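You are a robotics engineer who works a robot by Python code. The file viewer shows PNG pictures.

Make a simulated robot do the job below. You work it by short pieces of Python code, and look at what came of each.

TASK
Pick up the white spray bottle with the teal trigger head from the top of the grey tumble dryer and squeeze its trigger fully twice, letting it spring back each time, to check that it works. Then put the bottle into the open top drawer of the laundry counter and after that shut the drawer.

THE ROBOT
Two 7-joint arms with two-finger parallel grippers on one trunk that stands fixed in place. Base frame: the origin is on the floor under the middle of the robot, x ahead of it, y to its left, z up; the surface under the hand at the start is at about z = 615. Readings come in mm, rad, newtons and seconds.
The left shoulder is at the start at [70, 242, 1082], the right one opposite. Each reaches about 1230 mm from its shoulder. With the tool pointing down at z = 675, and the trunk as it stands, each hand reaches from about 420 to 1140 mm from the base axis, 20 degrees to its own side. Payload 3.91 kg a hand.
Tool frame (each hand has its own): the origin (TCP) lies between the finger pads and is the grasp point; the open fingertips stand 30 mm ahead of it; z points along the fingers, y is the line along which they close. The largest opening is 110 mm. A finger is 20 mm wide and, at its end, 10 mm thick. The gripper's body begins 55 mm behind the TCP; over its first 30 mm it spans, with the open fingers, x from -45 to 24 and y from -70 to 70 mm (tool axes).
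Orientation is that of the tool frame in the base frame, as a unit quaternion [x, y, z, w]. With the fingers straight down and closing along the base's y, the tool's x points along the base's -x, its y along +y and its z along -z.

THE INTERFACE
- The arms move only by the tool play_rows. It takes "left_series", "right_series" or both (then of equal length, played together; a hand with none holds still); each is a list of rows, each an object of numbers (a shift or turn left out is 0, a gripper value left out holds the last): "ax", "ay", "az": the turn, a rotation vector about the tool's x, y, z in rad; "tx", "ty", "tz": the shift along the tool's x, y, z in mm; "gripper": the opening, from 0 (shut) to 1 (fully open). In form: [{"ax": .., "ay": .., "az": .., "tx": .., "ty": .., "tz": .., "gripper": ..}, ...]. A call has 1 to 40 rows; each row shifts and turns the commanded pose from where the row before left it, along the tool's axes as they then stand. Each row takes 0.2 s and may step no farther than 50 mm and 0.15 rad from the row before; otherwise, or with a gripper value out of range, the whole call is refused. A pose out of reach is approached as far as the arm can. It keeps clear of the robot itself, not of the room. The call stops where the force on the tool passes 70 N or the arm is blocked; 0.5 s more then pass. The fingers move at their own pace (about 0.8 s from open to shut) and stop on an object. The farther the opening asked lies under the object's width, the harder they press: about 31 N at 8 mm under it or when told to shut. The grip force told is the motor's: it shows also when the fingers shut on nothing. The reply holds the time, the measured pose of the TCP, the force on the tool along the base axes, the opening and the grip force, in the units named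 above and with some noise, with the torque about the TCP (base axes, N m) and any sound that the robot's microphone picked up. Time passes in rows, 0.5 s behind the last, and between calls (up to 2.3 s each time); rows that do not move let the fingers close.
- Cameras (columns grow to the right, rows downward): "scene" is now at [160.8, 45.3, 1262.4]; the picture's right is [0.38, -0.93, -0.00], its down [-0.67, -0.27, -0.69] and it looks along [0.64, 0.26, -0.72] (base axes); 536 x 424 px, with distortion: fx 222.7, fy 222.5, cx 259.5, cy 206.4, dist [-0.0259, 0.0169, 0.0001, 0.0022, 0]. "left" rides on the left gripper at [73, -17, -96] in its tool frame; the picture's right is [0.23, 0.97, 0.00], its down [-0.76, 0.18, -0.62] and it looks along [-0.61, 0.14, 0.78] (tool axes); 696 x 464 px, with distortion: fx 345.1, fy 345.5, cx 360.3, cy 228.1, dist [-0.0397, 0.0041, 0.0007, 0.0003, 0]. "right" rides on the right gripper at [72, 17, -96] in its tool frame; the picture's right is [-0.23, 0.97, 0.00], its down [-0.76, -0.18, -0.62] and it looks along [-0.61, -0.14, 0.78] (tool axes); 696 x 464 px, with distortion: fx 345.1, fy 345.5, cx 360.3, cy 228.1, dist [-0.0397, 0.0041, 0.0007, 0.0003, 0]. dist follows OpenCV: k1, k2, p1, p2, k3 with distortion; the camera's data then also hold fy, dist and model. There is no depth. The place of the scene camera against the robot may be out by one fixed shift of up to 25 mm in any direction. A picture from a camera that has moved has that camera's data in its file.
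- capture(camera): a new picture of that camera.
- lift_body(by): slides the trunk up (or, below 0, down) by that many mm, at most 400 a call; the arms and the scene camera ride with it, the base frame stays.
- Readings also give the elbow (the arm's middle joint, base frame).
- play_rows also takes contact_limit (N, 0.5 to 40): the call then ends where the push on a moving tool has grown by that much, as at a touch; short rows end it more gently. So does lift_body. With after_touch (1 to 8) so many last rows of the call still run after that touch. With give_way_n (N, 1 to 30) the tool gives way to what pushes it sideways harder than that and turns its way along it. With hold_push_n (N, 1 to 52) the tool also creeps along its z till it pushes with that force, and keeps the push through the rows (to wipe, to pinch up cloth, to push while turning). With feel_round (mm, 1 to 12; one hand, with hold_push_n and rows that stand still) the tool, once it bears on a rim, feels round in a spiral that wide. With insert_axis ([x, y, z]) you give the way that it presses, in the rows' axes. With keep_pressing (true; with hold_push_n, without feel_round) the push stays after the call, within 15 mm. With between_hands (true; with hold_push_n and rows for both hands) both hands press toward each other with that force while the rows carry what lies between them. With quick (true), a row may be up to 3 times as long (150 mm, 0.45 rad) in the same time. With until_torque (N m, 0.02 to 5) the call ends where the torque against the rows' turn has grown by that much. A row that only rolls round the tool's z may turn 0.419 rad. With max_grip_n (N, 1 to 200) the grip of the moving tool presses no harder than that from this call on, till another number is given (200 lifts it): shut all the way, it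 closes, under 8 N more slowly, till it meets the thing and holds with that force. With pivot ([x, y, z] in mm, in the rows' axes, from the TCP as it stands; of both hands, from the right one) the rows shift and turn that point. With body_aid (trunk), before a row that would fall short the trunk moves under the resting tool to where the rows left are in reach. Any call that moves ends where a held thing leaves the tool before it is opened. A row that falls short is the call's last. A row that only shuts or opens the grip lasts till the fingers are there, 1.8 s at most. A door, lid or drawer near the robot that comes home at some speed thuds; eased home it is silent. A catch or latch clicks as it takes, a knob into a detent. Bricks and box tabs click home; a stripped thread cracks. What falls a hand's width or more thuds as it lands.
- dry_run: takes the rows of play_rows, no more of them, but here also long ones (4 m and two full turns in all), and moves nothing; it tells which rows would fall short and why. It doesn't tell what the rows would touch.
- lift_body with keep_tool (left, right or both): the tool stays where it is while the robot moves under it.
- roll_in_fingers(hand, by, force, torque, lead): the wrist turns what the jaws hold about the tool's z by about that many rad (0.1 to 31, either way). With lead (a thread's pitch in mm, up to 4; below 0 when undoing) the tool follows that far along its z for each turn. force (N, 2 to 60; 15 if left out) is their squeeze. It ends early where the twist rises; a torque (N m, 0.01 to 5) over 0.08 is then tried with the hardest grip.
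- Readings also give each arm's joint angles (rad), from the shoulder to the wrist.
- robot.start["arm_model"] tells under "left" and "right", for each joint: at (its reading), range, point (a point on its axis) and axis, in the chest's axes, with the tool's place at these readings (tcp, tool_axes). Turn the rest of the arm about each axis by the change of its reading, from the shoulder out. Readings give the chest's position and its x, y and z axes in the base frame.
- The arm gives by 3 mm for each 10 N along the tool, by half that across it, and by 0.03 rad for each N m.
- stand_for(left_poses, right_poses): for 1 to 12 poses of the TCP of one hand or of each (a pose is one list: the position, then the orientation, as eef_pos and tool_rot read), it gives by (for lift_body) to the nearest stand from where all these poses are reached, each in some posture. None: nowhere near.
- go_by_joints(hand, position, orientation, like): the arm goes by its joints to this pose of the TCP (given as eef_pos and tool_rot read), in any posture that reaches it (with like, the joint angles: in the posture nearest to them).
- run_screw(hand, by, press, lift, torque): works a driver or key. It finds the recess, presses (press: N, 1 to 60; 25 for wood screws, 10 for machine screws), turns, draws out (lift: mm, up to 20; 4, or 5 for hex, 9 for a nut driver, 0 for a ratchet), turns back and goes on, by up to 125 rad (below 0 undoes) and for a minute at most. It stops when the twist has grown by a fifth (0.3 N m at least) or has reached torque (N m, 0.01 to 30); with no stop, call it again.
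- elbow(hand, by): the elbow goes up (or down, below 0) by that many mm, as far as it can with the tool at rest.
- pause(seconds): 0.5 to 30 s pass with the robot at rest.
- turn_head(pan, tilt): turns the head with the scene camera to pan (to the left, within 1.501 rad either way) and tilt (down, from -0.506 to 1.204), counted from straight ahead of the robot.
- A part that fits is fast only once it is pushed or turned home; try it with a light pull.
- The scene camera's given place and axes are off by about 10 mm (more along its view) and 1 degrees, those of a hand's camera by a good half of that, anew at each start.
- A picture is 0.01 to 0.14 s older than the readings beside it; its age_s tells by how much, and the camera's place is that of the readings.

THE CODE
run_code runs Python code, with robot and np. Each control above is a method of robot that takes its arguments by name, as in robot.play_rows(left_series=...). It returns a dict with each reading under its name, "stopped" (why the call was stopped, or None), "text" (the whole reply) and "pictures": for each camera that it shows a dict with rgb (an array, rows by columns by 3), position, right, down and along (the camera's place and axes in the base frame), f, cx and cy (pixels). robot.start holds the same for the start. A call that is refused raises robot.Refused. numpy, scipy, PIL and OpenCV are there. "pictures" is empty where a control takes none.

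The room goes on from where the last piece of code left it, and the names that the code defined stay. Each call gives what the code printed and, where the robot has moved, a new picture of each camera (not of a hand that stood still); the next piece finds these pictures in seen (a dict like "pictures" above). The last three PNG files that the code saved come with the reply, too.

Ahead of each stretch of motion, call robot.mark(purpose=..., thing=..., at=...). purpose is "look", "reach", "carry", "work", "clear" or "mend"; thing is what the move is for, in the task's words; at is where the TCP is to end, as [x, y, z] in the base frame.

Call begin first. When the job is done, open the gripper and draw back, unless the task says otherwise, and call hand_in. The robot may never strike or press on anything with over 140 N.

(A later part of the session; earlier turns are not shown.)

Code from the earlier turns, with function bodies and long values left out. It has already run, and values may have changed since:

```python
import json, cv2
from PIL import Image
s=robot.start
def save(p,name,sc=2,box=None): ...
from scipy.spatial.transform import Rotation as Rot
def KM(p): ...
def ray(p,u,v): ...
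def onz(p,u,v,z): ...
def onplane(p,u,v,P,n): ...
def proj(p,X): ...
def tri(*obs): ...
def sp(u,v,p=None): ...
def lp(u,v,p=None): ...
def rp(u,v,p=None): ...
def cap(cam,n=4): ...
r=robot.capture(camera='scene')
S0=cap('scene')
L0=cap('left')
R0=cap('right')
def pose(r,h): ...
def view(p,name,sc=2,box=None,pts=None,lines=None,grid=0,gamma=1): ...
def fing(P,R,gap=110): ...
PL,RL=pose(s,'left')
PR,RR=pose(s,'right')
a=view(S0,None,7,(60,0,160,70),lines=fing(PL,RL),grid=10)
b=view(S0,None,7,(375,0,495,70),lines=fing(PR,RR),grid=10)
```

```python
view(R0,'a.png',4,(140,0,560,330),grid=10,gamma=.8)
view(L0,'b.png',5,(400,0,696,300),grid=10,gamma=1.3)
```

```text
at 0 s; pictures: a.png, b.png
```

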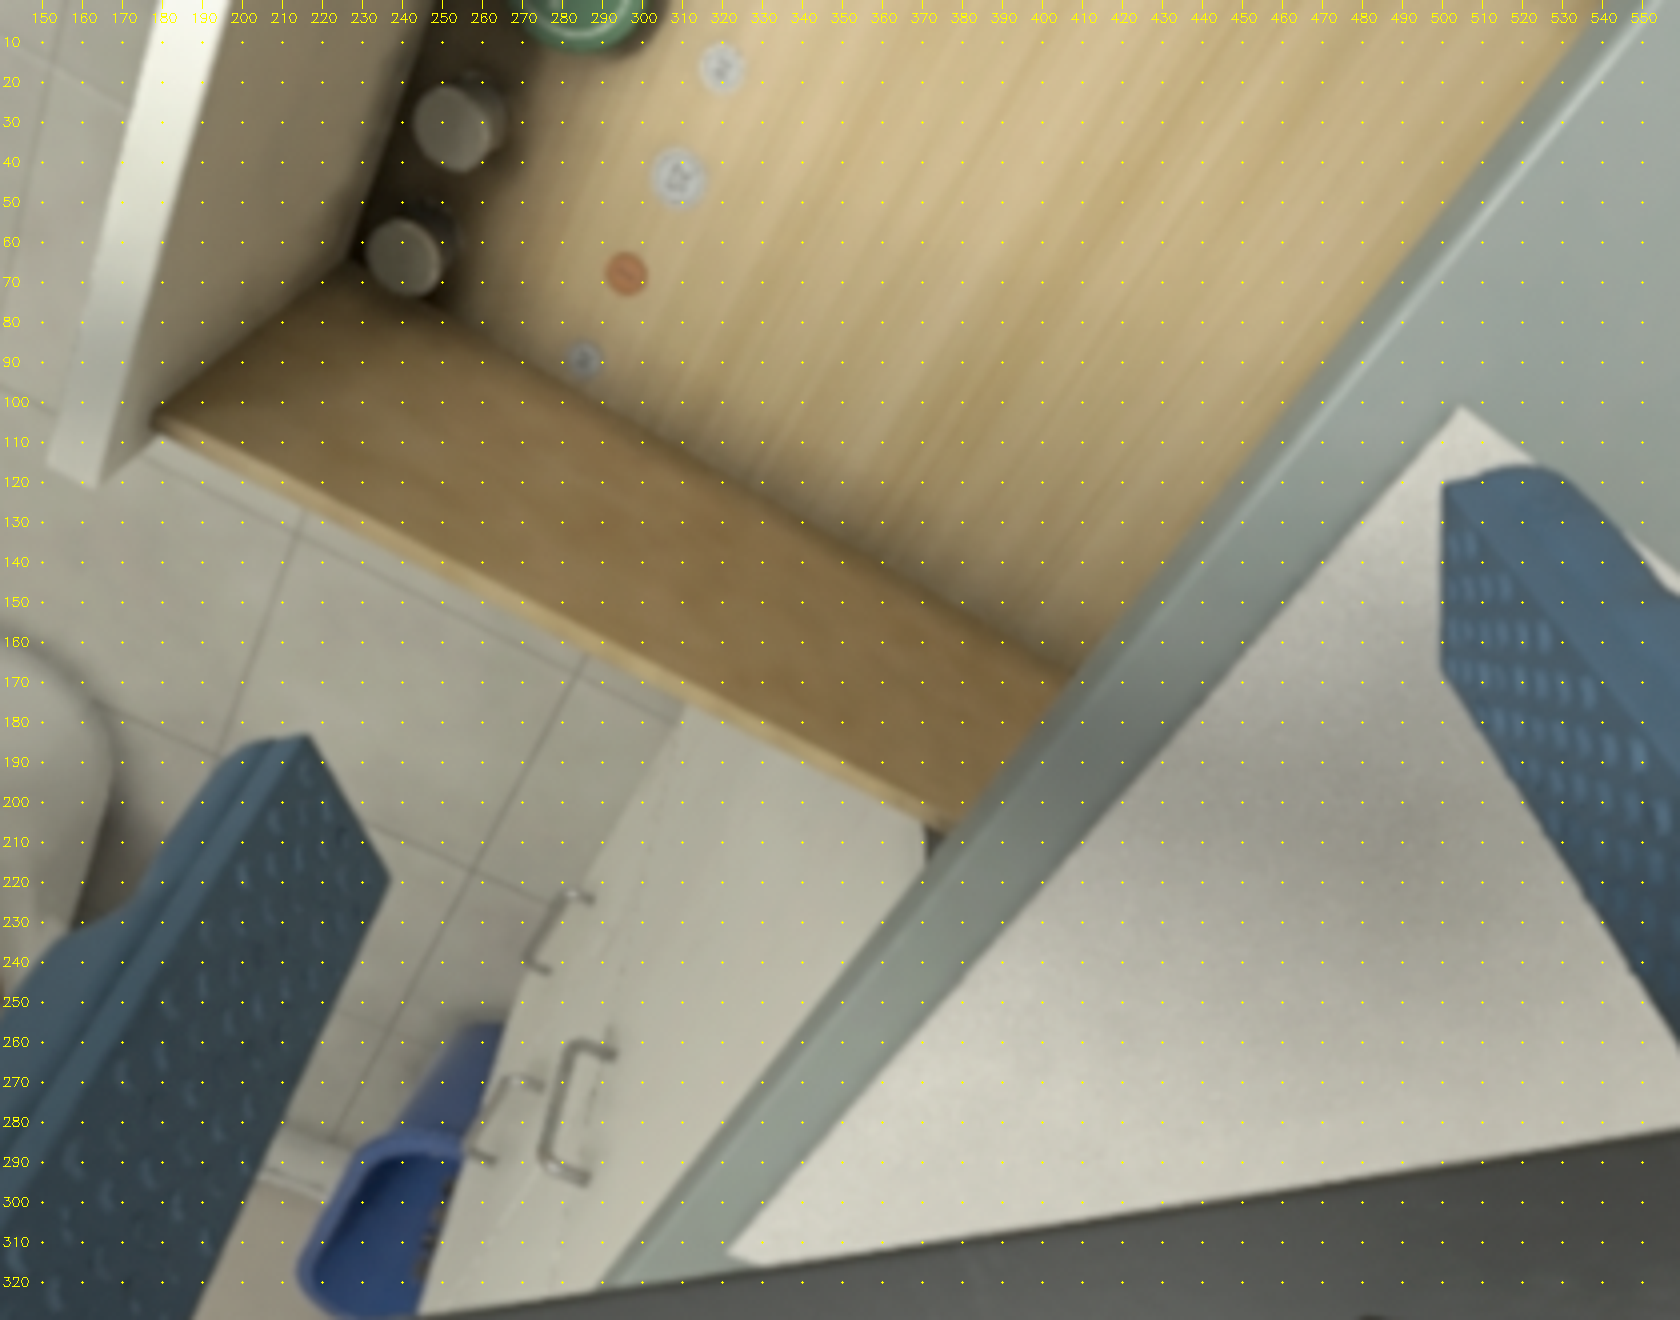

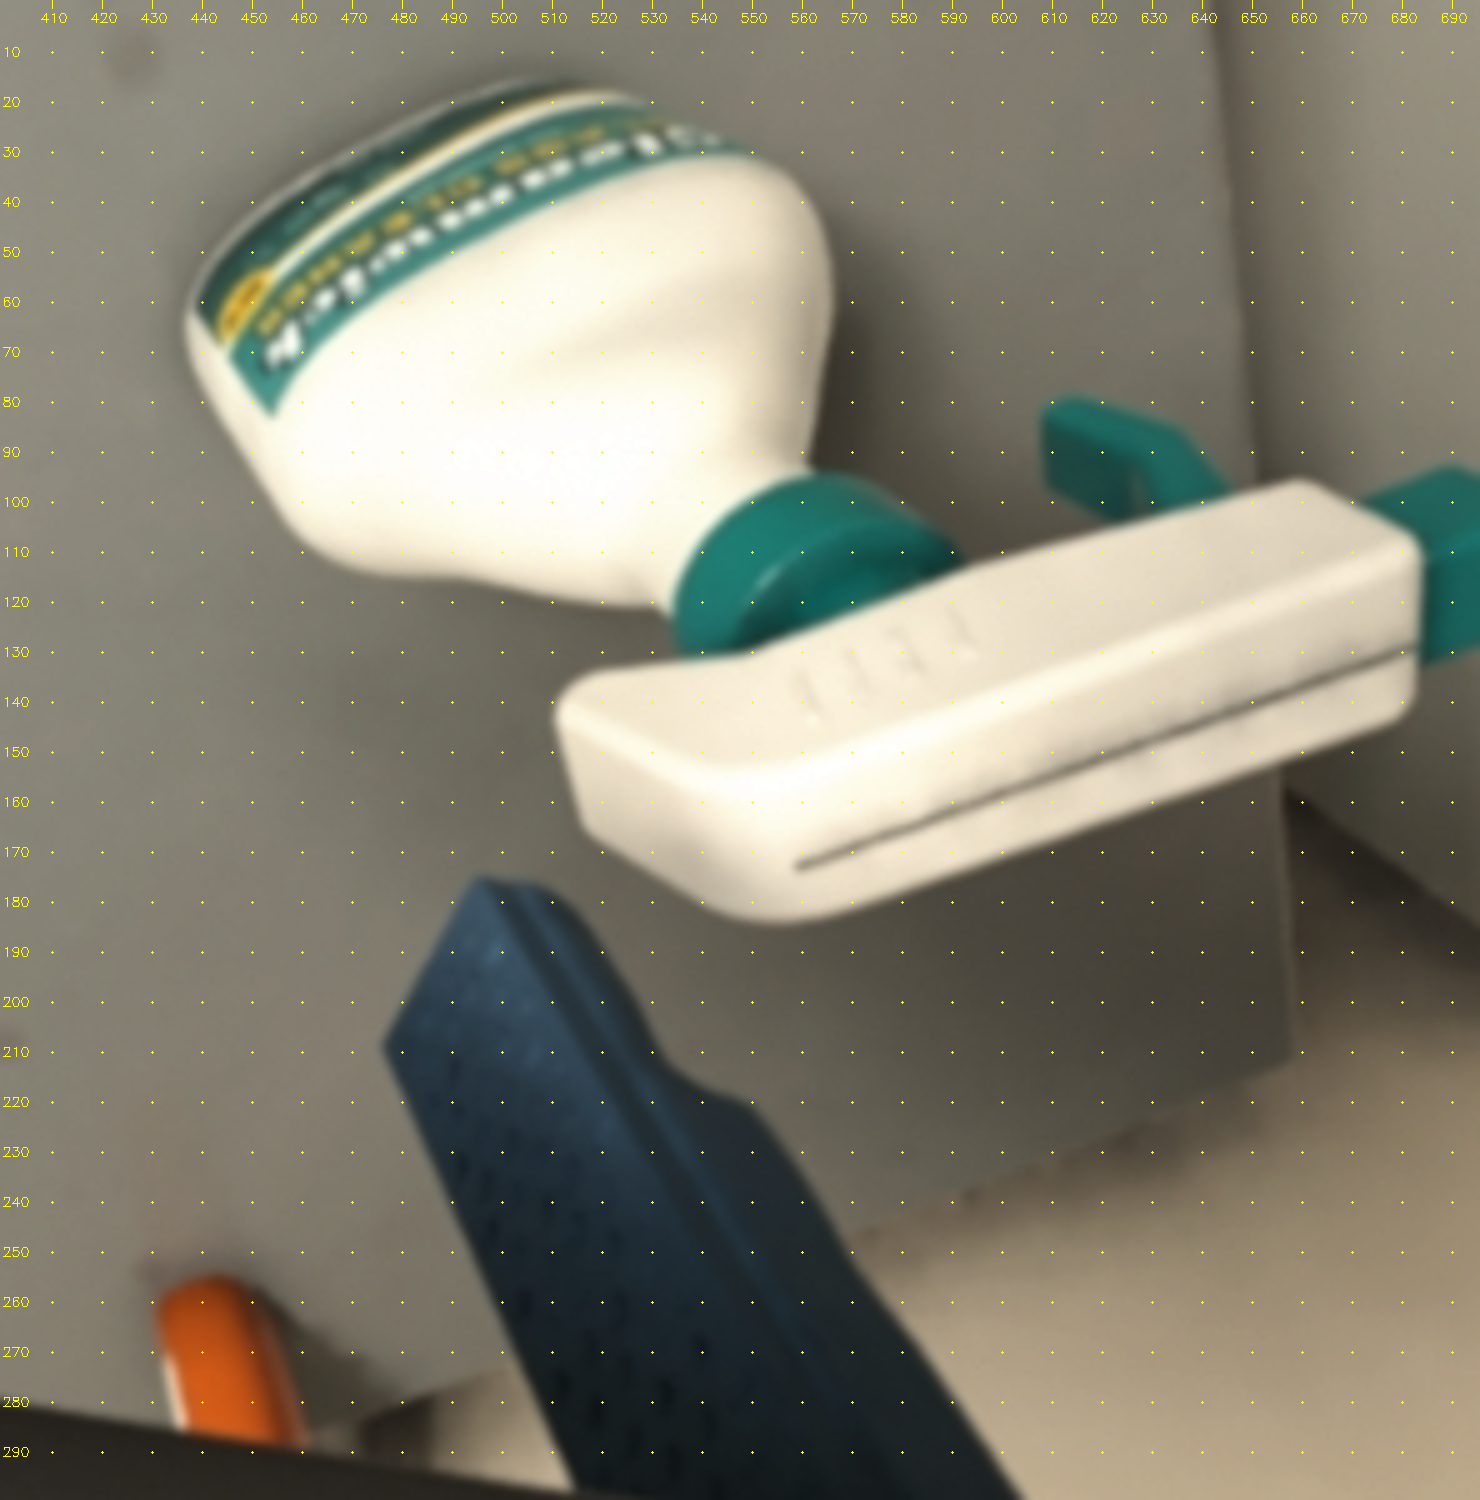

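```python
from scipy.optimize import least_squares
S0['cam']='scene';L0['cam']='left';R0['cam']='right'
CAL={k:np.zeros(6) for k in('scene','left','right')}
def cor(p,cal=None):
    c=(cal or CAL)[p['cam']]
    M=np.stack([p['right'],p['down'],p['along']],1)
    U,_,Vt=np.linalg.svd(M);M=U@Vt
    q=dict(p);q['position']=p['position']+M@c[:3]
    M=M@Rot.from_rotvec(c[3:]).as_matrix()
    q['right'],q['down'],q['along']=M.T
    return q
PICS={'S0':S0,'L0':L0,'R0':R0}
T=lambda P,R,q:P+R@np.array(q,float)
known=[('L0',T(PL,RL,(10,-55,30)),(237.7,118.3),.7),('L0',T(PL,RL,(-10,-55,30)),(236.8,161),.7),
('L0',T(PL,RL,(10,55,30)),(495,174.3),.7),('L0',T(PL,RL,(-10,55,30)),(475.8,208.7),.7),
('R0',T(PR,RR,(10,-55,30)),(216.8,182.8),.7),('R0',T(PR,RR,(-10,-55,30)),(237.4,219.3),.7),
('R0',T(PR,RR,(10,55,30)),(499.8,120.5),.7),('R0',T(PR,RR,(-10,55,30)),(499.6,167),.7),
('S0',T(PL,RL,(-10,55,30)),(99.8,42.1),.6),('S0',T(PL,RL,(10,55,30)),(91.8,43.9),.8),('S0',T(PL,RL,(10,-55,30)),(131.8,49.3),.6),
('S0',T(PR,RR,(0,60,30)),(384.6,46.8),.7),('S0',T(PR,RR,(0,-60,30)),(446.8,51.8),.7)]
LM={ # name:(obs, plane)
'dryFR':([('S0',263,162.3),('L0',132.5,109)],'dry'),
'dryBL':([('S0',81.5,118.7),('L0',658,211.5)],'dry'),
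'spot1':([('S0',136.8,169),('L0',426,10.5)],'dry'),
'spot2':([('S0',171.7,145.2),('L0',380,135.5)],'dry'),
'spot3':([('S0',176.8,127.8),('L0',400,208.3)],'dry'),
'cntFL':([('S0',284.6,148.4),('L0',91.8,153.6)],'cnt'),
'sh1':([('S0',327,133),('L0',44.5,225),('R0',504.8,100.6)],'cnt'),
'sh2':([('S0',421.5,114),('R0',320.8,312.8)],'cnt'),
'drFRo':([('S0',466.3,184),('R0',151,115.7)],'dr'),
'drFRi':([('S0',461.3,180.7),('R0',163,121.8)],'dr'),
'h1':([('S0',434.3,144.7),('R0',286,294.5)],None),
'h2':([('S0',422.3,163.8),('R0',292.5,263)],None),
'h3':([('S0',434.8,175.2),('R0',274.8,270.8)],None),
'h4':([('S0',448,171.3),('R0',263,289.8)],None),
'labTR':([('S0',127.8,131.5),('L0',453.8,83.3)],None),
'yel':([('S0',131.8,148.5),('L0',448.3,60.5)],None),
'labBR':([('S0',138.5,156),('L0',438.5,61.5)],None),
'coin1':([('R0',320,16.5),('L0',6,79.7)],'bot'),
}
# straight vertical / level lines: (pic, uv1, uv2)
VERT=[('S0',(348,225.3),(326,273.3)),('S0',(466.3,184),(444,210))]
def BA(verbose=True):
    names=list(LM);planes=['dry','cnt','dr','bot']
    X0=[tri(*[(cor(PICS[k]),u,v) for k,u,v in LM[n][0]])[0] for n in names]
    x0=np.concatenate([CAL['scene'],CAL['left'],CAL['right'],[845,870,835,615],np.ravel(X0)])
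    def f(x,det=False):
        cal={'scene':x[:6],'left':x[6:12],'right':x[12:18]};pz=dict(zip(planes,x[18:22]));X=x[22:].reshape(-1,3)
        P={k:cor(p,cal) for k,p in PICS.items()}
        r=[x[:3]/14,x[3:6]/.015,x[6:9]/5,x[9:12]/.009,x[12:15]/5,x[15:18]/.009,[(pz['bot']-616)/5]];D=[]
        for k,Xk,uv,sg in known:
            e=proj(P[k],Xk)[0]-uv;r.append(e/sg);D.append((k,'known',e))
        for n,Xn in zip(names,X):
            for k,u,v in LM[n][0]:
                e=proj(P[k],Xn)[0]-(u,v);r.append(e/(.5 if k[0]=='S' else .8));D.append((k,n,e))
            if LM[n][1]: r.append([(Xn[2]-pz[LM[n][1]])/1.5])
        for k,a,b in VERT:
            n=np.cross(ray(P[k],*a)[1],ray(P[k],*b)[1]);r.append([n[2]/np.linalg.norm(n)/.01])
        if det: return cal,pz,dict(zip(names,X)),D
        return np.concatenate(r)
    o=least_squares(f,x0,loss='soft_l1',x_scale='jac')
    cal,pz,X,D=f(o.x,True)
    if verbose:
        print('cost',o.cost,pz)
        for k in cal: print(k,cal[k][:3],np.degrees(cal[k][3:]))
        for n in X: print(n,X[n].round(1))
        print([(k,n,e.round(1)) for k,n,e in D if np.abs(e).max()>1])
    return cal,pz,X
CAL,PZ,LX=BA()
```

```text
cost 15.991351442375661 {'dry': np.float64(850.8308195364589), 'cnt': np.float64(878.4108899121059), 'dr': np.float64(849.649331365383), 'bot': np.float64(615.387309459217)}
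scene [-3.84  -7.122 -3.374] [ 0.077 -0.027 -0.955]
left [-2.91   5.027 -3.981] [-0.93   0.025 -0.129]
right [ 2.674 -0.577  9.194] [-0.444 -0.5    0.144]
dryFR [719.4 270.6 849.4]
dryBL [ 699.3 1082.1  850.9]
spot1 [525.7 612.4 851.2]
spot2 [681.3 601.8 851.1]
spot3 [793.  665.6 851.2]
cntFL [782.7 220.5 877.5]
sh1 [935.7 111.9 879.1]
sh2 [1262.4 -214.6  878.5]
drFRo [ 861.1 -319.8  849.6]
drFRi [ 872.3 -309.   849.7]
h1 [1384.4 -363.2  705.8]
h2 [1382.1 -364.   595. ]
h3 [1522.3 -503.9  462.9]
h4 [1611.6 -588.2  455.3]
labTR [570.2 641.8 948.7]
yel [560.9 643.4 896.7]
labBR [570.4 641.9 864.1]
coin1 [ 830.4 -105.8  615.3]
[('R0', 'known', array([1.3, 1.1])), ('R0', 'known', array([-0.2,  1.2]))]
at 0 s; pictures: none, as the robot has not moved
```

```python
Sc,Lc,Rc=cor(S0),cor(L0),cor(R0)
for n,a in dict(drFLo=(Sc,348,225.3,849.6),drFLi=(Sc,344.3,220.3,849.6),dryFL=(Sc,50,211,850),dryBR=(Sc,218.5,99,850),cntBL=(Sc,233,89,878),cntFR=(Sc,531,95,878),botBR=(Sc,337,159.3,615),botFR=(Rc,227,65,615),coin2=(Rc,309,44,615),coin3=(Rc,296,68,615),coin4=(Rc,285.5,89.5,615),green=(Rc,286,-2,630),j1=(Rc,252.5,32,660),j2=(Rc,240,64,660)).items(): print(n,onz(*a).round(1))
eR=LX['sh2']-LX['sh1'];eR[2]=0;eR/=np.linalg.norm(eR);print(eR)
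e2=LX['drFRo']-onz(Sc,348,225.3,849.6);print(e2,np.linalg.norm(e2),e2/np.linalg.norm(e2))
for z in(1105,1110,1115):
    a=onz(Lc,558.5,173,z);b=onz(Lc,682.5,129,z);print(z,a,b,(b-a)/np.linalg.norm(b-a),proj(Sc,[a,b]))
def rect(p,O,ex,ey,xr,yr,sc=4,grid=10,name=None,gamma=1):
    xs=np.arange(xr[0],xr[1],1/sc);ys=np.arange(yr[1],yr[0],-1/sc)
    X,Y=np.meshgrid(xs,ys);Q=np.array(O)+X.reshape(-1,1)*ex+Y.reshape(-1,1)*ey
    D=Q-p['position'];z=D@p['along'];x=D@p['right']/z;y=D@p['down']/z
    k1,k2,p1,p2,_=p['dist'];r2=x*x+y*y;g=1+k1*r2+k2*r2*r2
    u=(x*g+2*p1*x*y+p2*(r2+2*x*x))*p['f']+p['cx'];v=(y*g+p1*(r2+2*y*y)+2*p2*x*y)*p['fy']+p['cy']
    u[z<=0]=-10
    im=cv2.remap(p['rgb'],u.reshape(X.shape).astype('f4'),v.reshape(X.shape).astype('f4'),cv2.INTER_CUBIC)
    if gamma!=1: im=(255*(im/255.)**gamma).astype(np.uint8)
    for gx in range(int(np.ceil(xr[0]/grid))*grid,xr[1],grid):
        cx=int((gx-xr[0])*sc);cv2.putText(im,str(gx),(cx-10,12),0,.38,(255,255,0),1)
        for gy in range(int(np.ceil(yr[0]/grid))*grid,yr[1],grid):
            cy=int((yr[1]-gy)*sc);cv2.circle(im,(cx,cy),1,(255,0,0),-1);cv2.putText(im,str(gy),(0,cy+4),0,.38,(255,255,0),1)
    if name: Image.fromarray(im).save(name)
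    return im
a=onz(Lc,558.5,173,1110);b=onz(Lc,682.5,129,1110);nB=(b-a)/np.linalg.norm(b-a);Z=np.array([0,0,1.])
O=a.copy();O[2]=850
Image.fromarray(np.hstack([rect(Sc,O,nB,Z,(-70,110),(-30,280)),rect(Lc,O,nB,Z,(-70,110),(-30,280))])).save('a.png')
aB=np.cross(nB,Z)
rect(Lc,O+Z*98,nB,-aB,(-70,90),(-60,60),sc=7,name='b.png',gamma=1.5)
```

```text
drFLo [560.3 -19.4 849.6]
drFLi [573.   -8.7 849.6]
dryFL [302.7 687.1 850. ]
dryBR [1117.2  668.   850. ]
cntBL [1194.1  626.8  878. ]
cntFR [1692.9 -696.9  878. ]
botBR [1207.5   53.7  615. ]
botFR [ 863.3 -293.   615. ]
coin2 [ 866.5 -137.1  615. ]
coin3 [ 898.7 -172.8  615. ]
coin4 [ 930.2 -205.2  615. ]
green [ 791.4 -148.6  630. ]
j1 [ 821.  -211.4  660. ]
j2 [ 860.8 -252.   660. ]
[ 0.707 -0.707  0.   ]
[ 300.78  -300.429   -0.043] 425.1187973448285 [ 0.708 -0.707 -0.   ]
1105 [ 570.32   679.025 1105.   ] [ 525.182  735.3   1105.   ] [-0.626  0.78   0.   ] [[90.069 69.619]
 [56.495 71.342]]
1110 [ 568.25   675.139 1110.   ] [ 524.292  729.943 1110.   ] [-0.626  0.78   0.   ] [[89.332 67.704]
 [56.238 69.329]]
1115 [ 566.181  671.252 1115.   ] [ 523.401  724.587 1115.   ] [-0.626  0.78   0.   ] [[88.576 65.745]
 [55.973 67.27 ]]
at 0 s; pictures: a.png, b.png
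```

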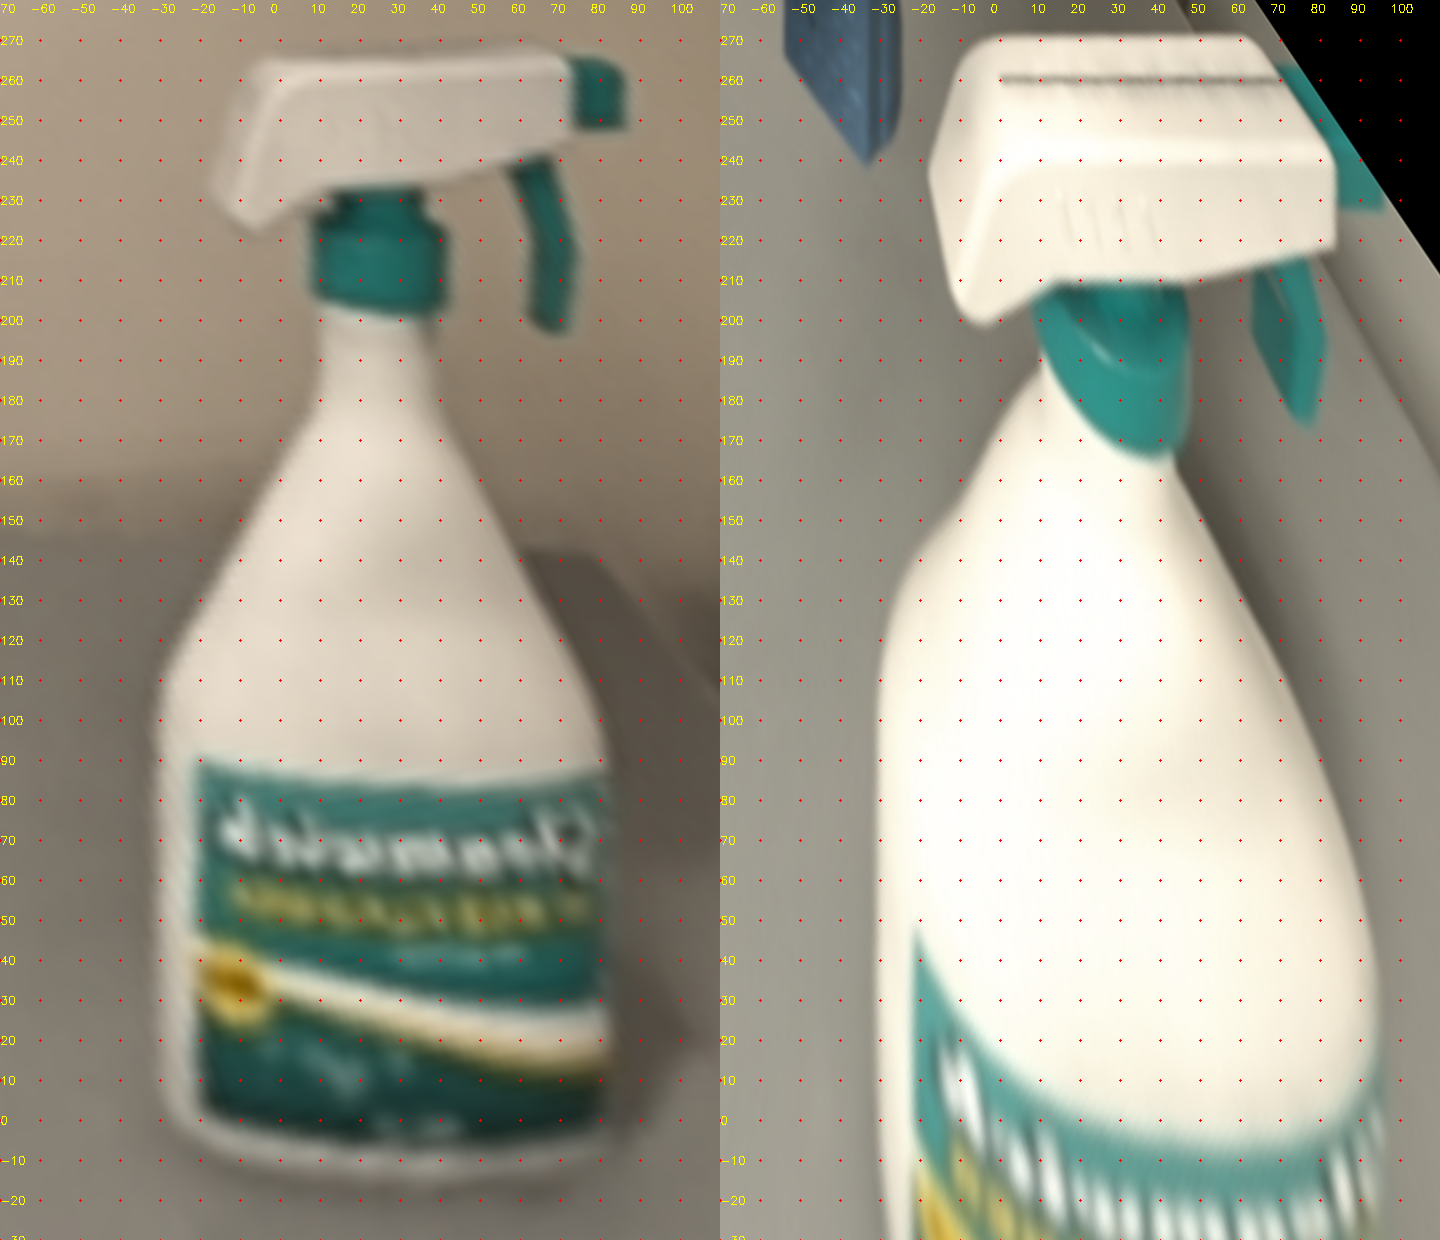

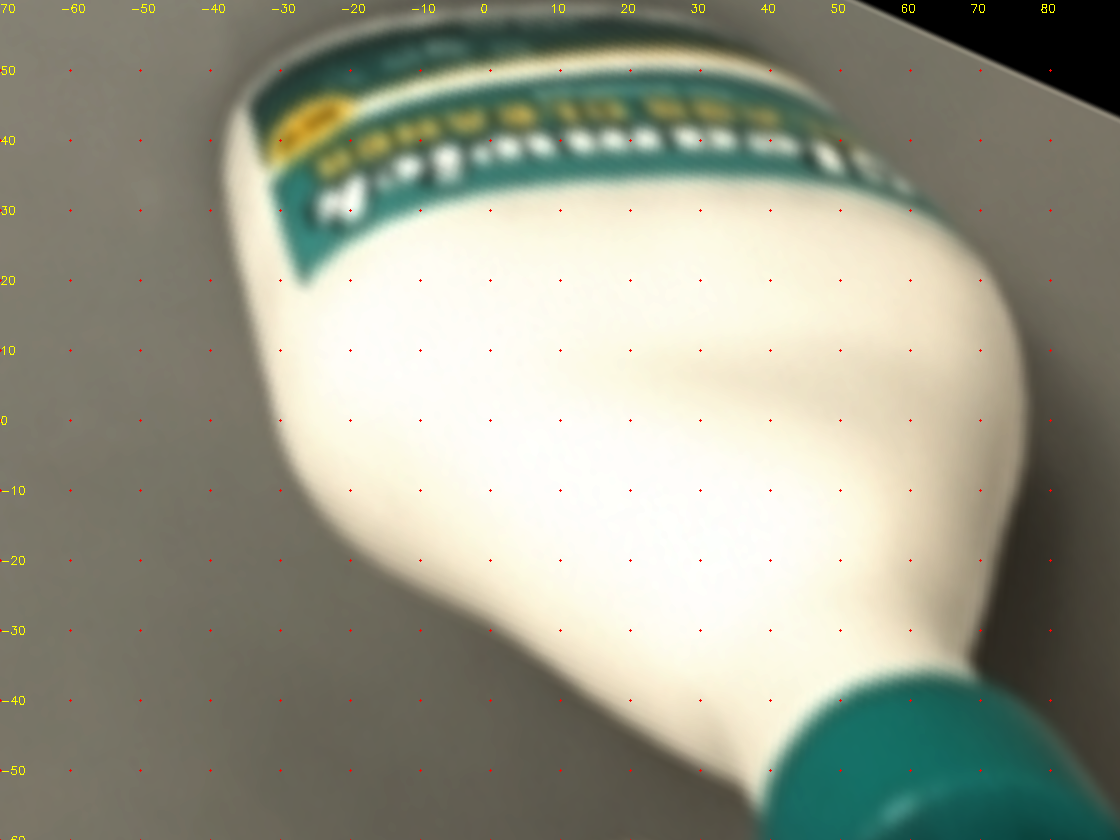

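```python
from scipy.spatial.transform import Slerp, RotationSpline
from scipy.interpolate import CubicSpline, PchipInterpolator
def unit(v): v=np.array(v,float); return v/np.linalg.norm(v)
def frame(z,x):
    z=unit(z);x=np.array(x,float);x=unit(x-z*(x@z));return np.stack([x,np.cross(z,x),z],1)
def hd(deg): return np.array([np.cos(np.radians(deg)),np.sin(np.radians(deg)),0])
def pitched(d,deg): return d*np.cos(np.radians(deg))-Z*np.sin(np.radians(deg))
def rows_from(P,R,poses,grip=None):
    out=[]
    for i,(p,r) in enumerate(poses):
        t=R.T@(p-P);a=Rot.from_matrix(R.T@r).as_rotvec()
        d=dict(zip(('tx','ty','tz','ax','ay','az'),map(float,np.r_[t,a])))
        if grip is not None: d['gripper']=float(grip[i] if np.ndim(grip) else grip)
        out.append(d);P,R=p,r
    return out
CB=O+23*nB-3.3*aB;print(CB,nB,aB)
RB0=np.stack([nB,np.cross(Z,nB),Z],1)   # bottle frame: x nozzle, z up
gP=np.array([-13,0,73.]);gR=frame(pitched(np.array([1.,0,0]),15),Z)
def hold(C,RB): return C+RB@gP,RB@gR
G=hold(CB,RB0);PG=(G[0]-110*G[1][:,2],G[1])
def RBy(deg): n=hd(deg);return np.stack([n,np.cross(Z,n),Z],1)
CS=np.array([700,450,900.]);RBS=RBy(80)
SQ=hold(CS,RBS)
sP=np.array([17,8,200.]);sR=frame([0,-1,0],-Z)
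LS=(CS+RBS@sP,RBS@sR);LP=(LS[0]-90*LS[1][:,2],LS[1])
eI=hd(45);eR=hd(-45);D0=(np.array([573,-8.7,0])+np.array([872.3,-309,0]))/2 # inner face of the drawer front, middle
print('counter edge',(LX['cntFL']-D0)@eI,'back',(np.array([1207.5,53.7,0])-D0)@eI,(np.array([1207.5,53.7,0])-D0)@eR,'coins',(LX['coin1']-D0)@eI)
for sg in(1,-1):
    n=pitched(eI,45);up=sg*eR;RBD=np.stack([n,np.cross(up,n),up],1)
    CD=D0+270*eI-132*up+Z*(615+47)
    DD=hold(CD,RBD);DU=(DD[0]-80*eI+270*Z,DD[1])
    print(sg,DD[0])
    r=robot.dry_run(right_series=rows_from(PR,RR,[PG,G,SQ,DU,DD]));print(r)
r=robot.dry_run(left_series=rows_from(PL,RL,[LP,LS]));print(r)
```

```text
[551.285 691.016 850.   ] [-0.626  0.78   0.   ] [ 0.78   0.626 -0.   ]
counter edge 310.7082173286963 back 493.1362691994983 192.54517651709696 coins 113.71362994594749
1 [865.35   67.288 671.192]
{'stopped': None, 'text': 'right hand would fall short: row 2 (row 2: joint 2 at its end (1 is at the shoulder); short by 86.0 mm and 0.0 rad; another posture of the arm reaches the last pose; with body_aid the robot looks for a place from which the rows are in reach)', 'right hand would fall short': 'row 2 (row 2: joint 2 at its end (1 is at the shoulder); short by 86.0 mm and 0.0 rad; another posture of the arm reaches the last pose; with body_aid the robot looks for a place from which the rows are in reach)', 'pictures': {}}
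-1 [948.788 -16.15  671.192]
{'stopped': None, 'text': 'right hand would fall short: row 2, 4, 5 (row 2: joint 2 at its end (1 is at the shoulder); short by 86.0 mm and 0.0 rad; another posture of the arm reaches the last pose; with body_aid the robot looks for a place from which the rows are in reach)', 'right hand would fall short': 'row 2, 4, 5 (row 2: joint 2 at its end (1 is at the shoulder); short by 86.0 mm and 0.0 rad; another posture of the arm reaches the last pose; with body_aid the robot looks for a place from which the rows are in reach)', 'pictures': {}}
{'stopped': None, 'text': 'every row is in reach', 'every row is in reach': '', 'pictures': {}}
at 0 s; pictures: scene
```

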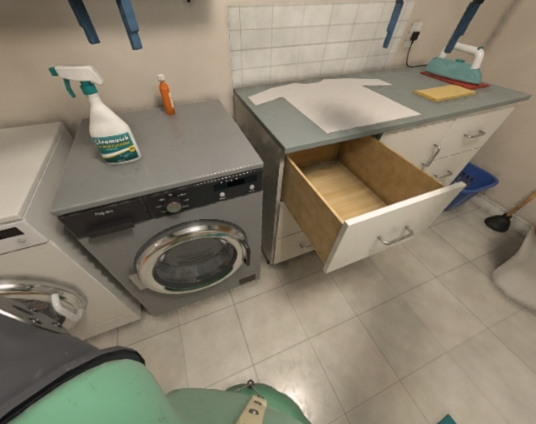

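```python
AM=s['arm_model']
CH_P=np.array(s['chest position']);CH_R=np.array(s['chest axes']).T
def FK(h,q,chp=None,chr_=None):
    m=AM[h];R=np.eye(3);t=np.zeros(3);pts=[]
    chp=CH_P if chp is None else chp;chr_=CH_R if chr_ is None else chr_
    for i in range(7):
        p=np.array(m['point'][i]);pts.append(R@p+t)
        Ri=Rot.from_rotvec(unit(m['axis'][i])*(q[i]-m['at'][i])).as_matrix()
        t=t+R@(p-Ri@p);R=R@Ri
    return chp+chr_@(R@np.array(m['tcp'])+t),chr_@R@np.array(m['tool_axes']).T,chp+np.array(pts)@chr_.T
def IK(h,P,R,q0,dz=0):
    lo,hi=np.array(AM[h]['range']).T;q0=np.clip(q0,lo+1e-3,hi-1e-3)
    def f(q):
        p,r,_=FK(h,q,CH_P+Z*dz);return np.r_[p-P,300*Rot.from_matrix(r.T@R).as_rotvec(),3*(q-q0)]
    o=least_squares(f,q0,bounds=(lo,hi));return o.x,np.linalg.norm(o.fun[:6])
print(FK('left',s['left_joint angles']))
CS=np.array([680,380,900.]);RBS=RBy(45)
SQ=hold(CS,RBS)
W1=(np.array([680,500,1100.]),Slerp([0,1],Rot.from_matrix([RL,G[1]]))(.55).as_matrix())
for sg in(1,-1):
    n=pitched(eI,45);up=sg*eR;RBD=np.stack([n,np.cross(up,n),up],1)
    CD=D0+270*eI-132*up+Z*(615+47)
    DD=hold(CD,RBD);DU=(DD[0]-80*eI+270*Z,DD[1])
    seq=[W1,PG,G,SQ,DU,DD]
    print(sg,robot.dry_run(left_series=rows_from(PL,RL,seq))['text'])
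    q=np.array(s['left_joint angles']);a=(PL,RL)
    for b in seq:
        for t in np.linspace(0,1,7)[1:]:
            q,e=IK('left',a[0]+(b[0]-a[0])*t,Slerp([0,1],Rot.from_matrix([a[1],b[1]]))(t).as_matrix(),q)
        pts=FK('left',q)[2];print('  ',q.round(2),round(e,1),'elbow',pts[3].round(),'wrist',pts[5].round());a=b
for xs in(1,-1):
    sP=np.array([17,-8,200.]);sR=frame([0,1,0],xs*Z)
    LS=(CS+RBS@sP,RBS@sR);LP=(LS[0]-90*LS[1][:,2],LS[1])
    print(xs,robot.dry_run(right_series=rows_from(PR,RR,[LP,LS]))['text'])
```

```text
(array([ 552.282,  548.444, 1203.126]), array([[-1.   , -0.001,  0.009],
       [-0.   ,  1.   ,  0.003],
       [-0.009,  0.003, -1.   ]]), array([[  70.245,  156.594, 1081.791],
       [  70.264,  243.194, 1081.705],
       [  65.303,  389.914, 1150.886],
       [  89.233,  728.551, 1322.464],
       [ 244.903,  691.069, 1357.637],
       [ 550.645,  547.782, 1393.153],
       [ 551.151,  547.955, 1338.145]]))
1 left hand would fall short: row 5, 6 (row 5: joint 1, 2 at its end (1 is at the shoulder); short by 183.0 mm and 0.803 rad; another posture of the arm reaches the last pose; with body_aid the robot looks for a place from which the rows are in reach)
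   [-0.59  2.46  0.37  1.68  2.1  -1.87 -0.04] 0.0 elbow [ 338.  574. 1418.] wrist [ 780.  421. 1241.]
   [-0.8   2.51  0.15  1.79  1.71 -1.94 -0.35] 0.0 elbow [ 410.  559. 1362.] wrist [ 741.  455. 1001.]
   [-0.72  2.39  0.    1.86  1.58 -1.87 -0.35] 0.0 elbow [ 360.  612. 1354.] wrist [674. 538. 972.]
   [-0.71  2.57  0.35  2.34  0.7  -1.62 -0.6 ] 0.0 elbow [ 398.  527. 1407.] wrist [ 541.  241. 1022.]
   [-1.15  2.57  1.16  1.97  1.28 -1.62 -2.56] 166.8 elbow [ 508.  509. 1260.] wrist [ 680.   57. 1130.]
   [-1.15  2.57  0.77  1.94  1.14 -1.16 -2.45] 244.8 elbow [ 508.  516. 1247.] wrist [702. 158. 956.]
-1 left hand would fall short: row 5, 6 (row 5: joint 1, 2 at its end (1 is at the shoulder); short by 291.0 mm and 0.995 rad; another posture of the arm reaches the last pose; with body_aid the robot looks for a place from which the rows are in reach)
   [-0.59  2.46  0.37  1.68  2.1  -1.87 -0.04] 0.0 elbow [ 338.  574. 1418.] wrist [ 780.  421. 1241.]
   [-0.8   2.51  0.15  1.79  1.71 -1.94 -0.35] 0.0 elbow [ 410.  559. 1362.] wrist [ 741.  455. 1001.]
   [-0.72  2.39  0.    1.86  1.58 -1.87 -0.35] 0.0 elbow [ 360.  612. 1354.] wrist [674. 538. 972.]
   [-0.71  2.57  0.35  2.34  0.7  -1.62 -0.6 ] 0.0 elbow [ 398.  527. 1407.] wrist [ 541.  241. 1022.]
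   [-1.15  2.57  1.13  1.94  0.99 -1.13  0.55] 183.5 elbow [ 508.  509. 1259.] wrist [ 696.   67. 1119.]
   [-1.15  2.57  0.76  1.91  0.8  -0.78  0.75] 270.5 elbow [ 508.  516. 1247.] wrist [718. 166. 957.]
1 every row is in reach
-1 right hand would fall short: row 1, 2 (row 1: joint 7 at its end (1 is at the shoulder); short by 166.0 mm and 1.152 rad; another posture of the arm reaches the last pose; with body_aid the robot looks for a place from which the rows are in reach)
at 0 s; pictures: scene
```

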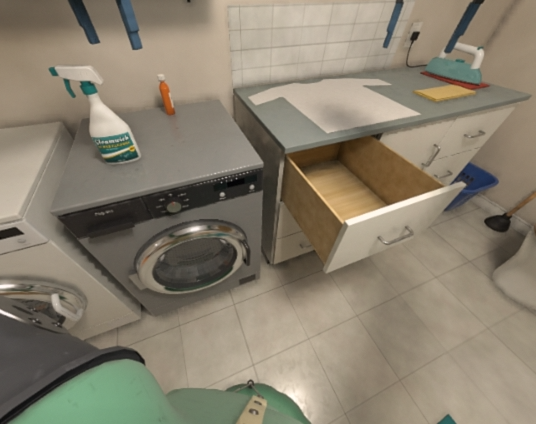

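```python
def rotm(a,t):
    K=np.array([[0,-a[2],a[1]],[a[2],0,-a[0]],[-a[1],a[0],0]]);return np.eye(3)+np.sin(t)*K+(1-np.cos(t))*K@K
AX={h:[unit(a) for a in AM[h]['axis']] for h in AM};PT={h:np.array(AM[h]['point']) for h in AM}
def FK(h,q,chp=None,chr_=None):
    m=AM[h];R=np.eye(3);t=np.zeros(3);pts=[];axs=[]
    chp=CH_P if chp is None else chp;chr_=CH_R if chr_ is None else chr_
    for i in range(7):
        p=PT[h][i];pts.append(R@p+t);axs.append(R@AX[h][i])
        Ri=rotm(AX[h][i],q[i]-m['at'][i]);t=t+R@(p-Ri@p);R=R@Ri
    return chp+chr_@(R@np.array(m['tcp'])+t),chr_@R@np.array(m['tool_axes']).T,chp+np.array(pts)@chr_.T,np.array(axs)@chr_.T
def IK(h,P,R,q0,dz=0,it=60,mid=0):
    lo,hi=np.array(AM[h]['range']).T;q=np.clip(q0,lo+.02,hi-.02)
    for k in range(it):
        p,r,pts,axs=FK(h,q,CH_P+Z*dz)
        e=np.r_[(P-p)/300,Rot.from_matrix(R@r.T).as_rotvec()]
        if np.linalg.norm(e)<1e-3 and not mid: break
        J=np.vstack([np.cross(axs,p-pts).T/300,axs.T])
        Jp=J.T@np.linalg.inv(J@J.T+1e-3*np.eye(6));dq=Jp@e
        if mid and k<it-10: dq+=(np.eye(7)-Jp@J)@(-mid*((q-(lo+hi)/2)/((hi-lo)/2))**3)
        dq*=min(1,.4/max(np.abs(dq).max(),1e-9));q=np.clip(q+dq,lo+.02,hi-.02)
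    return q,np.linalg.norm(e)*300
rng=np.random.default_rng(0)
def postures(h,P,R,dz=0,n=60,show=True):
    lo,hi=np.array(AM[h]['range']).T;out=[]
    for i in range(n):
        q,e=IK(h,P,R,rng.uniform(lo,hi),dz)
        if e<1: out.append(q)
    g={}
    for q in out: g.setdefault((bool(q[1]>1.571),bool(q[5]>0)),[]).append(q)
    for k,v in sorted(g.items()):
        v.sort(key=lambda q:FK(h,q)[2][3][2])
        for q in (v[0],v[-1]): print('   ',k,q.round(2),FK(h,q,CH_P+Z*dz)[2][3].round())
def lay(dirn,sg,ctr,psi=45):
    n=pitched(dirn,psi);up=sg*np.cross(dirn,Z);RBD=np.stack([n,np.cross(up,n),up],1)
    return hold(ctr-132*up+Z*(615+47),RBD)
for dz in(0,250):
    for nm,pz in dict(PG=PG,G=G,SQ=SQ,Din1=lay(eI,1,D0+270*eI),Din2=lay(eI,-1,D0+270*eI),Dr1=lay(eR,-1,D0+290*eI+100*eR),Dr2=lay(eR,1,D0+200*eI+100*eR)).items():
        print(dz,nm);postures('left',*pz,dz)
```

```text
0 PG
    (False, False) [ 0.59  0.15  0.27  1.79 -1.68 -1.99 -2.37] [396. 334. 658.]
    (False, False) [ 2.16 -0.18  2.55  1.79  2.44 -1.14 -0.77] [ 533.  168. 1355.]
    (False, True) [0.59 0.15 0.27 1.79 1.46 1.99 0.77] [396. 334. 658.]
    (False, True) [ 2.16 -0.18  2.55  1.79 -0.7   1.14  2.37] [ 533.  168. 1355.]
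    (True, False) [-0.79  2.55  0.11  1.79  1.74 -1.9  -0.35] [ 416.  543. 1372.]
    (True, False) [-0.79  2.55  0.11  1.79  1.74 -1.9  -0.35] [ 416.  543. 1372.]
    (True, True) [-0.81  2.46  0.2   1.79 -1.46  1.99  2.8 ] [ 403.  577. 1349.]
    (True, True) [-0.79  2.55  0.11  1.79 -1.4   1.9   2.79] [ 416.  543. 1372.]
0 G
    (False, False) [ 0.45  0.29  0.35  1.86 -1.5  -1.99 -2.35] [328. 409. 634.]
    (False, False) [ 2.18 -0.    2.55  1.86  2.22 -1.06 -0.62] [ 532.  264. 1366.]
    (False, True) [0.45 0.29 0.35 1.86 1.65 1.99 0.79] [328. 409. 634.]
    (False, True) [ 1.74 -0.37  1.98  1.86 -0.06  0.76  1.84] [ 582.   80. 1153.]
    (True, False) [-0.73  2.28  0.1   1.86  1.5  -1.99 -0.36] [ 335.  651. 1322.]
    (True, False) [-0.73  2.55 -0.12  1.86  1.69 -1.7  -0.36] [ 396.  550. 1388.]
    (True, True) [-0.73  2.28  0.1   1.86 -1.65  1.99  2.79] [ 335.  651. 1322.]
    (True, True) [-0.73  2.55 -0.12  1.86 -1.45  1.7   2.78] [ 396.  550. 1388.]
0 SQ
    (False, False) [ 0.36 -0.2   0.1   2.34 -0.81 -1.36 -2.98] [294. 139. 599.]
    (False, False) [ 2.27  0.82 -2.55  2.34  0.58 -1.8  -0.84] [ 386.  623. 1306.]
    (False, True) [ 0.39 -0.38  0.21  2.34  2.31  1.22  0.02] [297.  49. 629.]
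    (False, True) [ 2.27  0.82 -2.54  2.34 -2.57  1.8   2.3 ] [ 385.  624. 1305.]
    (True, False) [-1.13  2.15  0.92  2.34  0.43 -1.92 -1.07] [ 372.  678. 1199.]
    (True, False) [-0.72  2.55  0.37  2.34  0.69 -1.64 -0.62] [ 397.  536. 1401.]
0 Din1
    (False, False) [ 0.52 -0.23 -0.3   1.39 -0.89 -1.78  2.55] [362. 107. 646.]
    (False, False) [ 1.52  0.22 -2.06  1.39  1.05 -1.68 -2.53] [ 604.  331. 1040.]
    (False, True) [ 0.49 -0.38 -0.11  1.39  2.05  1.65 -0.68] [339.  38. 658.]
    (False, True) [ 1.73  0.06 -2.42  1.39 -1.78  1.42  0.71] [ 609.  252. 1139.]
0 Din2
    (False, False) [ 0.55 -0.25 -0.3   1.34 -0.61 -1.33 -0.57] [375. 100. 657.]
    (False, False) [ 1.63  0.11 -2.26  1.34  0.89 -1.13  0.74] [ 611.  275. 1092.]
    (False, True) [ 0.52 -0.38 -0.12  1.34  2.39  1.24  2.45] [353.  38. 667.]
    (False, True) [ 1.77 -0.04 -2.55  1.34 -2.06  0.94 -2.26] [ 605.  200. 1160.]
0 Dr1
    (False, False) [ 0.63 -0.23 -0.02  1.25  0.51 -1.44 -2.3 ] [410. 118. 678.]
    (False, False) [ 1.71  0.18 -2.47  1.25 -2.76 -0.25 -2.98] [ 606.  316. 1126.]
    (False, True) [ 0.63 -0.29  0.06  1.25 -2.7   1.47  0.79] [407.  93. 684.]
    (False, True) [ 1.74  0.14 -2.55  1.25  0.62  0.28 -0.02] [ 607.  297. 1141.]
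0 Dr2
    (False, False) [ 0.59 -0.06 -0.36  1.37  0.18 -1.12  1.29] [400. 195. 654.]
    (False, False) [ 1.77  0.09 -2.55  1.37  0.49 -0.35 -2.97] [ 606.  273. 1160.]
    (False, True) [ 0.66  0.08 -0.57  1.37 -2.84  1.08 -1.66] [428. 267. 675.]
    (False, True) [ 1.77  0.09 -2.55  1.37 -2.65  0.35  0.17] [ 606.  273. 1160.]
250 PG
    (False, False) [ 0.36  0.09  0.31  1.6  -1.48 -1.99 -1.9 ] [291. 303. 840.]
    (False, False) [ 1.75 -0.15  2.55  1.6   2.59 -1.04 -0.63] [ 605.  181. 1397.]
    (False, True) [0.36 0.09 0.3  1.6  1.67 1.99 1.24] [291. 303. 840.]
    (False, True) [ 1.51 -0.38  2.14  1.6  -0.01  0.94  2.11] [ 582.   71. 1279.]
250 G
    (False, False) [ 0.26  0.14  0.42  1.65 -1.38 -1.89 -1.88] [240. 336. 825.]
    (False, False) [ 1.72 -0.01  2.55  1.65  2.43 -0.92 -0.52] [ 610.  257. 1382.]
    (False, True) [0.28 0.11 0.45 1.65 1.72 1.85 1.25] [248. 319. 825.]
    (False, True) [ 1.72 -0.01  2.55  1.65 -0.72  0.92  2.63] [ 610.  257. 1382.]
250 SQ
    (False, False) [ 0.02 -0.35  0.23  2.15 -0.88 -0.82 -2.7 ] [118.  64. 822.]
    (False, False) [ 1.76  0.72 -2.55  2.15  0.32 -1.85 -0.59] [ 488.  585. 1382.]
    (False, True) [-0.   -0.23  0.14  2.15  2.25  0.92  0.55] [106. 125. 804.]
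    (False, True) [ 1.76  0.72 -2.55  2.15 -2.82  1.85  2.56] [ 488.  585. 1382.]
250 Din1
    (False, False) [ 0.52 -0.13 -0.47  0.96 -0.69 -1.53  2.98] [364. 156. 885.]
    (False, False) [ 1.05  0.12 -1.8   0.96  0.6  -1.56 -2.66] [ 537.  274. 1057.]
    (False, True) [ 0.53 -0.1  -0.53  0.96  2.51  1.55 -0.13] [371. 168. 887.]
    (False, True) [ 1.34 -0.08 -2.55  0.96 -1.85  1.25  0.7 ] [ 587.  181. 1180.]
250 Din2
    (False, False) [ 0.52 -0.26 -0.23  0.88 -0.79 -0.92 -0.27] [361.  96. 899.]
    (False, False) [ 1.32 -0.11 -2.55  0.88  0.9  -0.87  0.87] [ 582.  165. 1170.]
    (False, True) [ 0.55 -0.17 -0.44  0.88  2.5   0.99  2.96] [378. 136. 898.]
    (False, True) [ 1.13  0.05 -1.98  0.88 -2.66  1.04 -2.53] [ 553.  239. 1086.]
250 Dr1
    (False, False) [ 0.63 -0.19  0.    0.75  0.64 -1.04 -2.62] [414. 140. 925.]
    (False, False) [ 1.3   0.02 -2.55  0.75 -2.5  -0.4   2.98] [ 583.  234. 1157.]
    (False, True) [ 0.63 -0.16 -0.09  0.75 -2.43  1.02  0.56] [416. 155. 923.]
    (False, True) [ 1.3   0.02 -2.55  0.75  0.64  0.4  -0.16] [ 583.  234. 1157.]
250 Dr2
    (False, False) [ 0.52 -0.21 -0.12  0.92  0.12 -0.67  0.98] [363. 128. 890.]
    (False, False) [ 1.34  0.01 -2.55  0.92  0.13 -0.28 -2.74] [ 590.  226. 1179.]
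    (False, True) [ 0.62  0.04 -0.69  0.92 -2.84  0.61 -1.68] [409. 242. 909.]
    (False, True) [ 1.26  0.1  -2.28  0.92 -2.84  0.31 -0.04] [ 578.  268. 1143.]
at 0 s; pictures: none, as the robot has not moved
```

```python
for ph in(15,25,35):
    gR_=frame(pitched(np.array([1.,0,0]),ph),Z);Rg=RB0@gR_;Pg=CB+RB0@gP
    for dz in(-200,0,200,400):
        o=[]
        for back in(90,0):
            q,e=IK('left',Pg-back*Rg[:,2],Rg,np.array([2.0,.7,-2.5,1.8,1.5,-1.9,-.4]),dz,it=150);o+=[q.round(2),round(e,1)]
        print(ph,dz,*o)
qG=IK('left',G[0]+60*Z,G[1],np.array([-0.72,2.39,0,1.86,1.58,-1.87,-0.35]))[0]
for C_,yaw in(([640,550,930],28),([620,500,930],30),([600,520,930],35),([640,450,930],30)):
    SQ=hold(np.array(C_,float),RBy(yaw));print(C_,yaw);postures('left',*SQ)
    for nm,DD in dict(Din2=lay(eI,-1,D0+270*eI),Dr1=lay(eR,-1,D0+290*eI+100*eR)).items():
        print(nm,robot.dry_run(left_series=rows_from(PL,RL,[W1,PG,G,SQ,(DD[0]-80*eI+300*Z,DD[1]),DD]))['text'])
    sP=np.array([17,-8,200.]);sR=frame([0,1,0],Z);LS=(C_+RBy(yaw)@sP,RBy(yaw)@sR);LP=(LS[0]-90*LS[1][:,2],LS[1])
    print(robot.dry_run(right_series=rows_from(PR,RR,[LP,LS]))['text'])
```

```text
15 -200 [ 2.63  0.8  -2.55  1.82  1.55 -1.99 -0.6 ] 230.7 [ 2.72  1.02 -2.55  1.9   1.31 -1.99 -0.69] 265.9
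15 0 [ 2.27  0.9  -2.55  1.82  1.5  -1.99 -0.34] 147.8 [ 2.3   1.11 -2.55  1.87  1.28 -1.99 -0.42] 166.1
15 200 [ 1.85  0.88 -2.55  1.67  1.44 -1.99 -0.2 ] 39.6 [ 1.83  1.04 -2.55  1.71  1.27 -1.99 -0.25] 35.7
15 400 [ 1.49  0.73 -2.55  1.38  1.45 -1.83 -0.17] 0.2 [ 1.45  0.84 -2.55  1.4   1.35 -1.79 -0.18] 0.2
25 -200 [ 2.67  0.87 -2.55  1.8   1.59 -1.99 -0.6 ] 189.7 [ 2.73  1.08 -2.55  1.88  1.37 -1.99 -0.66] 219.7
25 0 [ 2.32  0.99 -2.55  1.84  1.5  -1.99 -0.36] 105.6 [ 2.32  1.18 -2.55  1.88  1.29 -1.99 -0.43] 117.5
25 200 [ 1.91  0.97 -2.55  1.73  1.42 -1.97 -0.22] 0.2 [ 1.87  1.11 -2.55  1.75  1.27 -1.95 -0.27] 0.2
25 400 [ 1.57  0.8  -2.54  1.48  1.44 -1.72 -0.16] 0.1 [ 1.51  0.89 -2.55  1.47  1.35 -1.65 -0.18] 0.3
35 -200 [ 2.71  0.95 -2.55  1.78  1.62 -1.99 -0.6 ] 151.7 [ 2.75  1.15 -2.55  1.86  1.43 -1.99 -0.64] 175.7
35 0 [ 2.38  1.08 -2.55  1.86  1.5  -1.99 -0.39] 67.0 [ 2.36  1.26 -2.55  1.9   1.31 -1.99 -0.45] 72.3
35 200 [ 2.    1.05 -2.55  1.78  1.42 -1.88 -0.25] 0.3 [ 1.93  1.17 -2.55  1.78  1.29 -1.84 -0.29] 0.3
35 400 [ 1.64  0.89 -2.54  1.56  1.42 -1.6  -0.17] 0.0 [ 1.56  0.95 -2.55  1.53  1.34 -1.52 -0.19] 0.2
[640, 550, 930] 28
    (False, False) [ 0.42  0.06  0.53  2.39 -0.02 -1.48  2.98] [320. 292. 603.]
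    (False, False) [-1.13  1.53  1.07  2.39  0.2  -1.28 -1.62] [  88.  785. 1070.]
    (True, False) [ 2.5   1.63 -2.55  2.39  0.2  -1.28 -1.65] [  87.  784. 1053.]
    (True, False) [-0.32  2.55 -0.31  2.39  0.08 -1.1  -0.46] [ 243.  556. 1489.]
Din2 left hand would fall short: row 5, 6 (row 5: joint 1, 2 at its end (1 is at the shoulder); short by 244.0 mm and 0.663 rad; another posture of the arm reaches the last pose; with body_aid the robot looks for a place from which the rows are in reach)
Dr1 left hand would fall short: row 5, 6 (row 5: joint 1, 2 at its end (1 is at the shoulder); short by 137.0 mm and 0.297 rad; another posture of the arm reaches the last pose; with body_aid the robot looks for a place from which the rows are in reach)
every row is in reach
[620, 500, 930] 30
    (False, False) [ 0.41 -0.04  0.46  2.48 -0.16 -1.5   2.98] [315. 240. 598.]
    (False, False) [ 2.45 -0.26  2.55  2.48  0.01 -1.11  0.57] [ 432.  123. 1467.]
    (True, False) [-0.95  1.62  0.85  2.48  0.2  -1.45 -1.52] [ 127.  782. 1092.]
    (True, False) [-0.34  2.55 -0.2   2.47  0.21 -1.22 -0.51] [ 254.  553. 1487.]
Din2 left hand would fall short: row 5, 6 (row 5: joint 1, 2 at its end (1 is at the shoulder); short by 249.0 mm and 0.716 rad; another posture of the arm reaches the last pose; with body_aid the robot looks for a place from which the rows are in reach)
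Dr1 left hand would fall short: row 5, 6 (row 5: joint 1, 2 at its end (1 is at the shoulder); short by 138.0 mm and 0.332 rad; another posture of the arm reaches the last pose; with body_aid the robot looks for a place from which the rows are in reach)
every row is in reach
[600, 520, 930] 35
    (False, False) [ 0.29  0.23  0.36  2.49 -0.16 -1.56 -2.98] [251. 379. 589.]
    (False, False) [ 2.46  1.56 -2.55  2.49  0.2  -1.53 -1.52] [ 110.  784. 1082.]
    (True, False) [-0.84  1.58  0.76  2.49  0.2  -1.53 -1.53] [ 110.  784. 1081.]
    (True, False) [-0.32  2.55 -0.23  2.49  0.26 -1.26 -0.5 ] [ 246.  554. 1490.]
Din2 left hand would fall short: row 5, 6 (row 5: joint 1, 2 at its end (1 is at the shoulder); short by 253.0 mm and 0.681 rad; another posture of the arm reaches the last pose; with body_aid the robot looks for a place from which the rows are in reach)
Dr1 left hand would fall short: row 5, 6 (row 5: joint 1, 2 at its end (1 is at the shoulder); short by 139.0 mm and 0.332 rad; another posture of the arm reaches the last pose; with body_aid the robot looks for a place from which the rows are in reach)
every row is in reach
[640, 450, 930] 30
    (False, False) [ 0.33  0.17  0.22  2.47 -0.23 -1.55 -2.98] [277. 341. 590.]
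    (False, False) [ 2.39  1.29 -2.55  2.47  0.25 -1.53 -1.31] [ 208.  758. 1184.]
    (False, True) [ 0.44 -0.19  0.39  2.47  2.84  1.44 -0.23] [329. 156. 613.]
    (False, True) [ 0.54 -0.38  0.52  2.47  2.82  1.37 -0.45] [359.  59. 662.]
    (True, False) [-1.04  1.77  0.92  2.47  0.23 -1.55 -1.41] [ 201.  767. 1132.]
    (True, False) [-0.42  2.55 -0.04  2.47  0.33 -1.3  -0.56] [ 286.  548. 1475.]
Din2 left hand would fall short: row 5, 6 (row 5: joint 1, 2 at its end (1 is at the shoulder); short by 252.0 mm and 0.785 rad; another posture of the arm reaches the last pose; with body_aid the robot looks for a place from which the rows are in reach)
Dr1 left hand would fall short: row 5, 6 (row 5: joint 1, 2 at its end (1 is at the shoulder); short by 141.0 mm and 0.367 rad; another posture of the arm reaches the last pose; with body_aid the robot looks for a place from which the rows are in reach)
every row is in reach
at 0 s; pictures: scene
```

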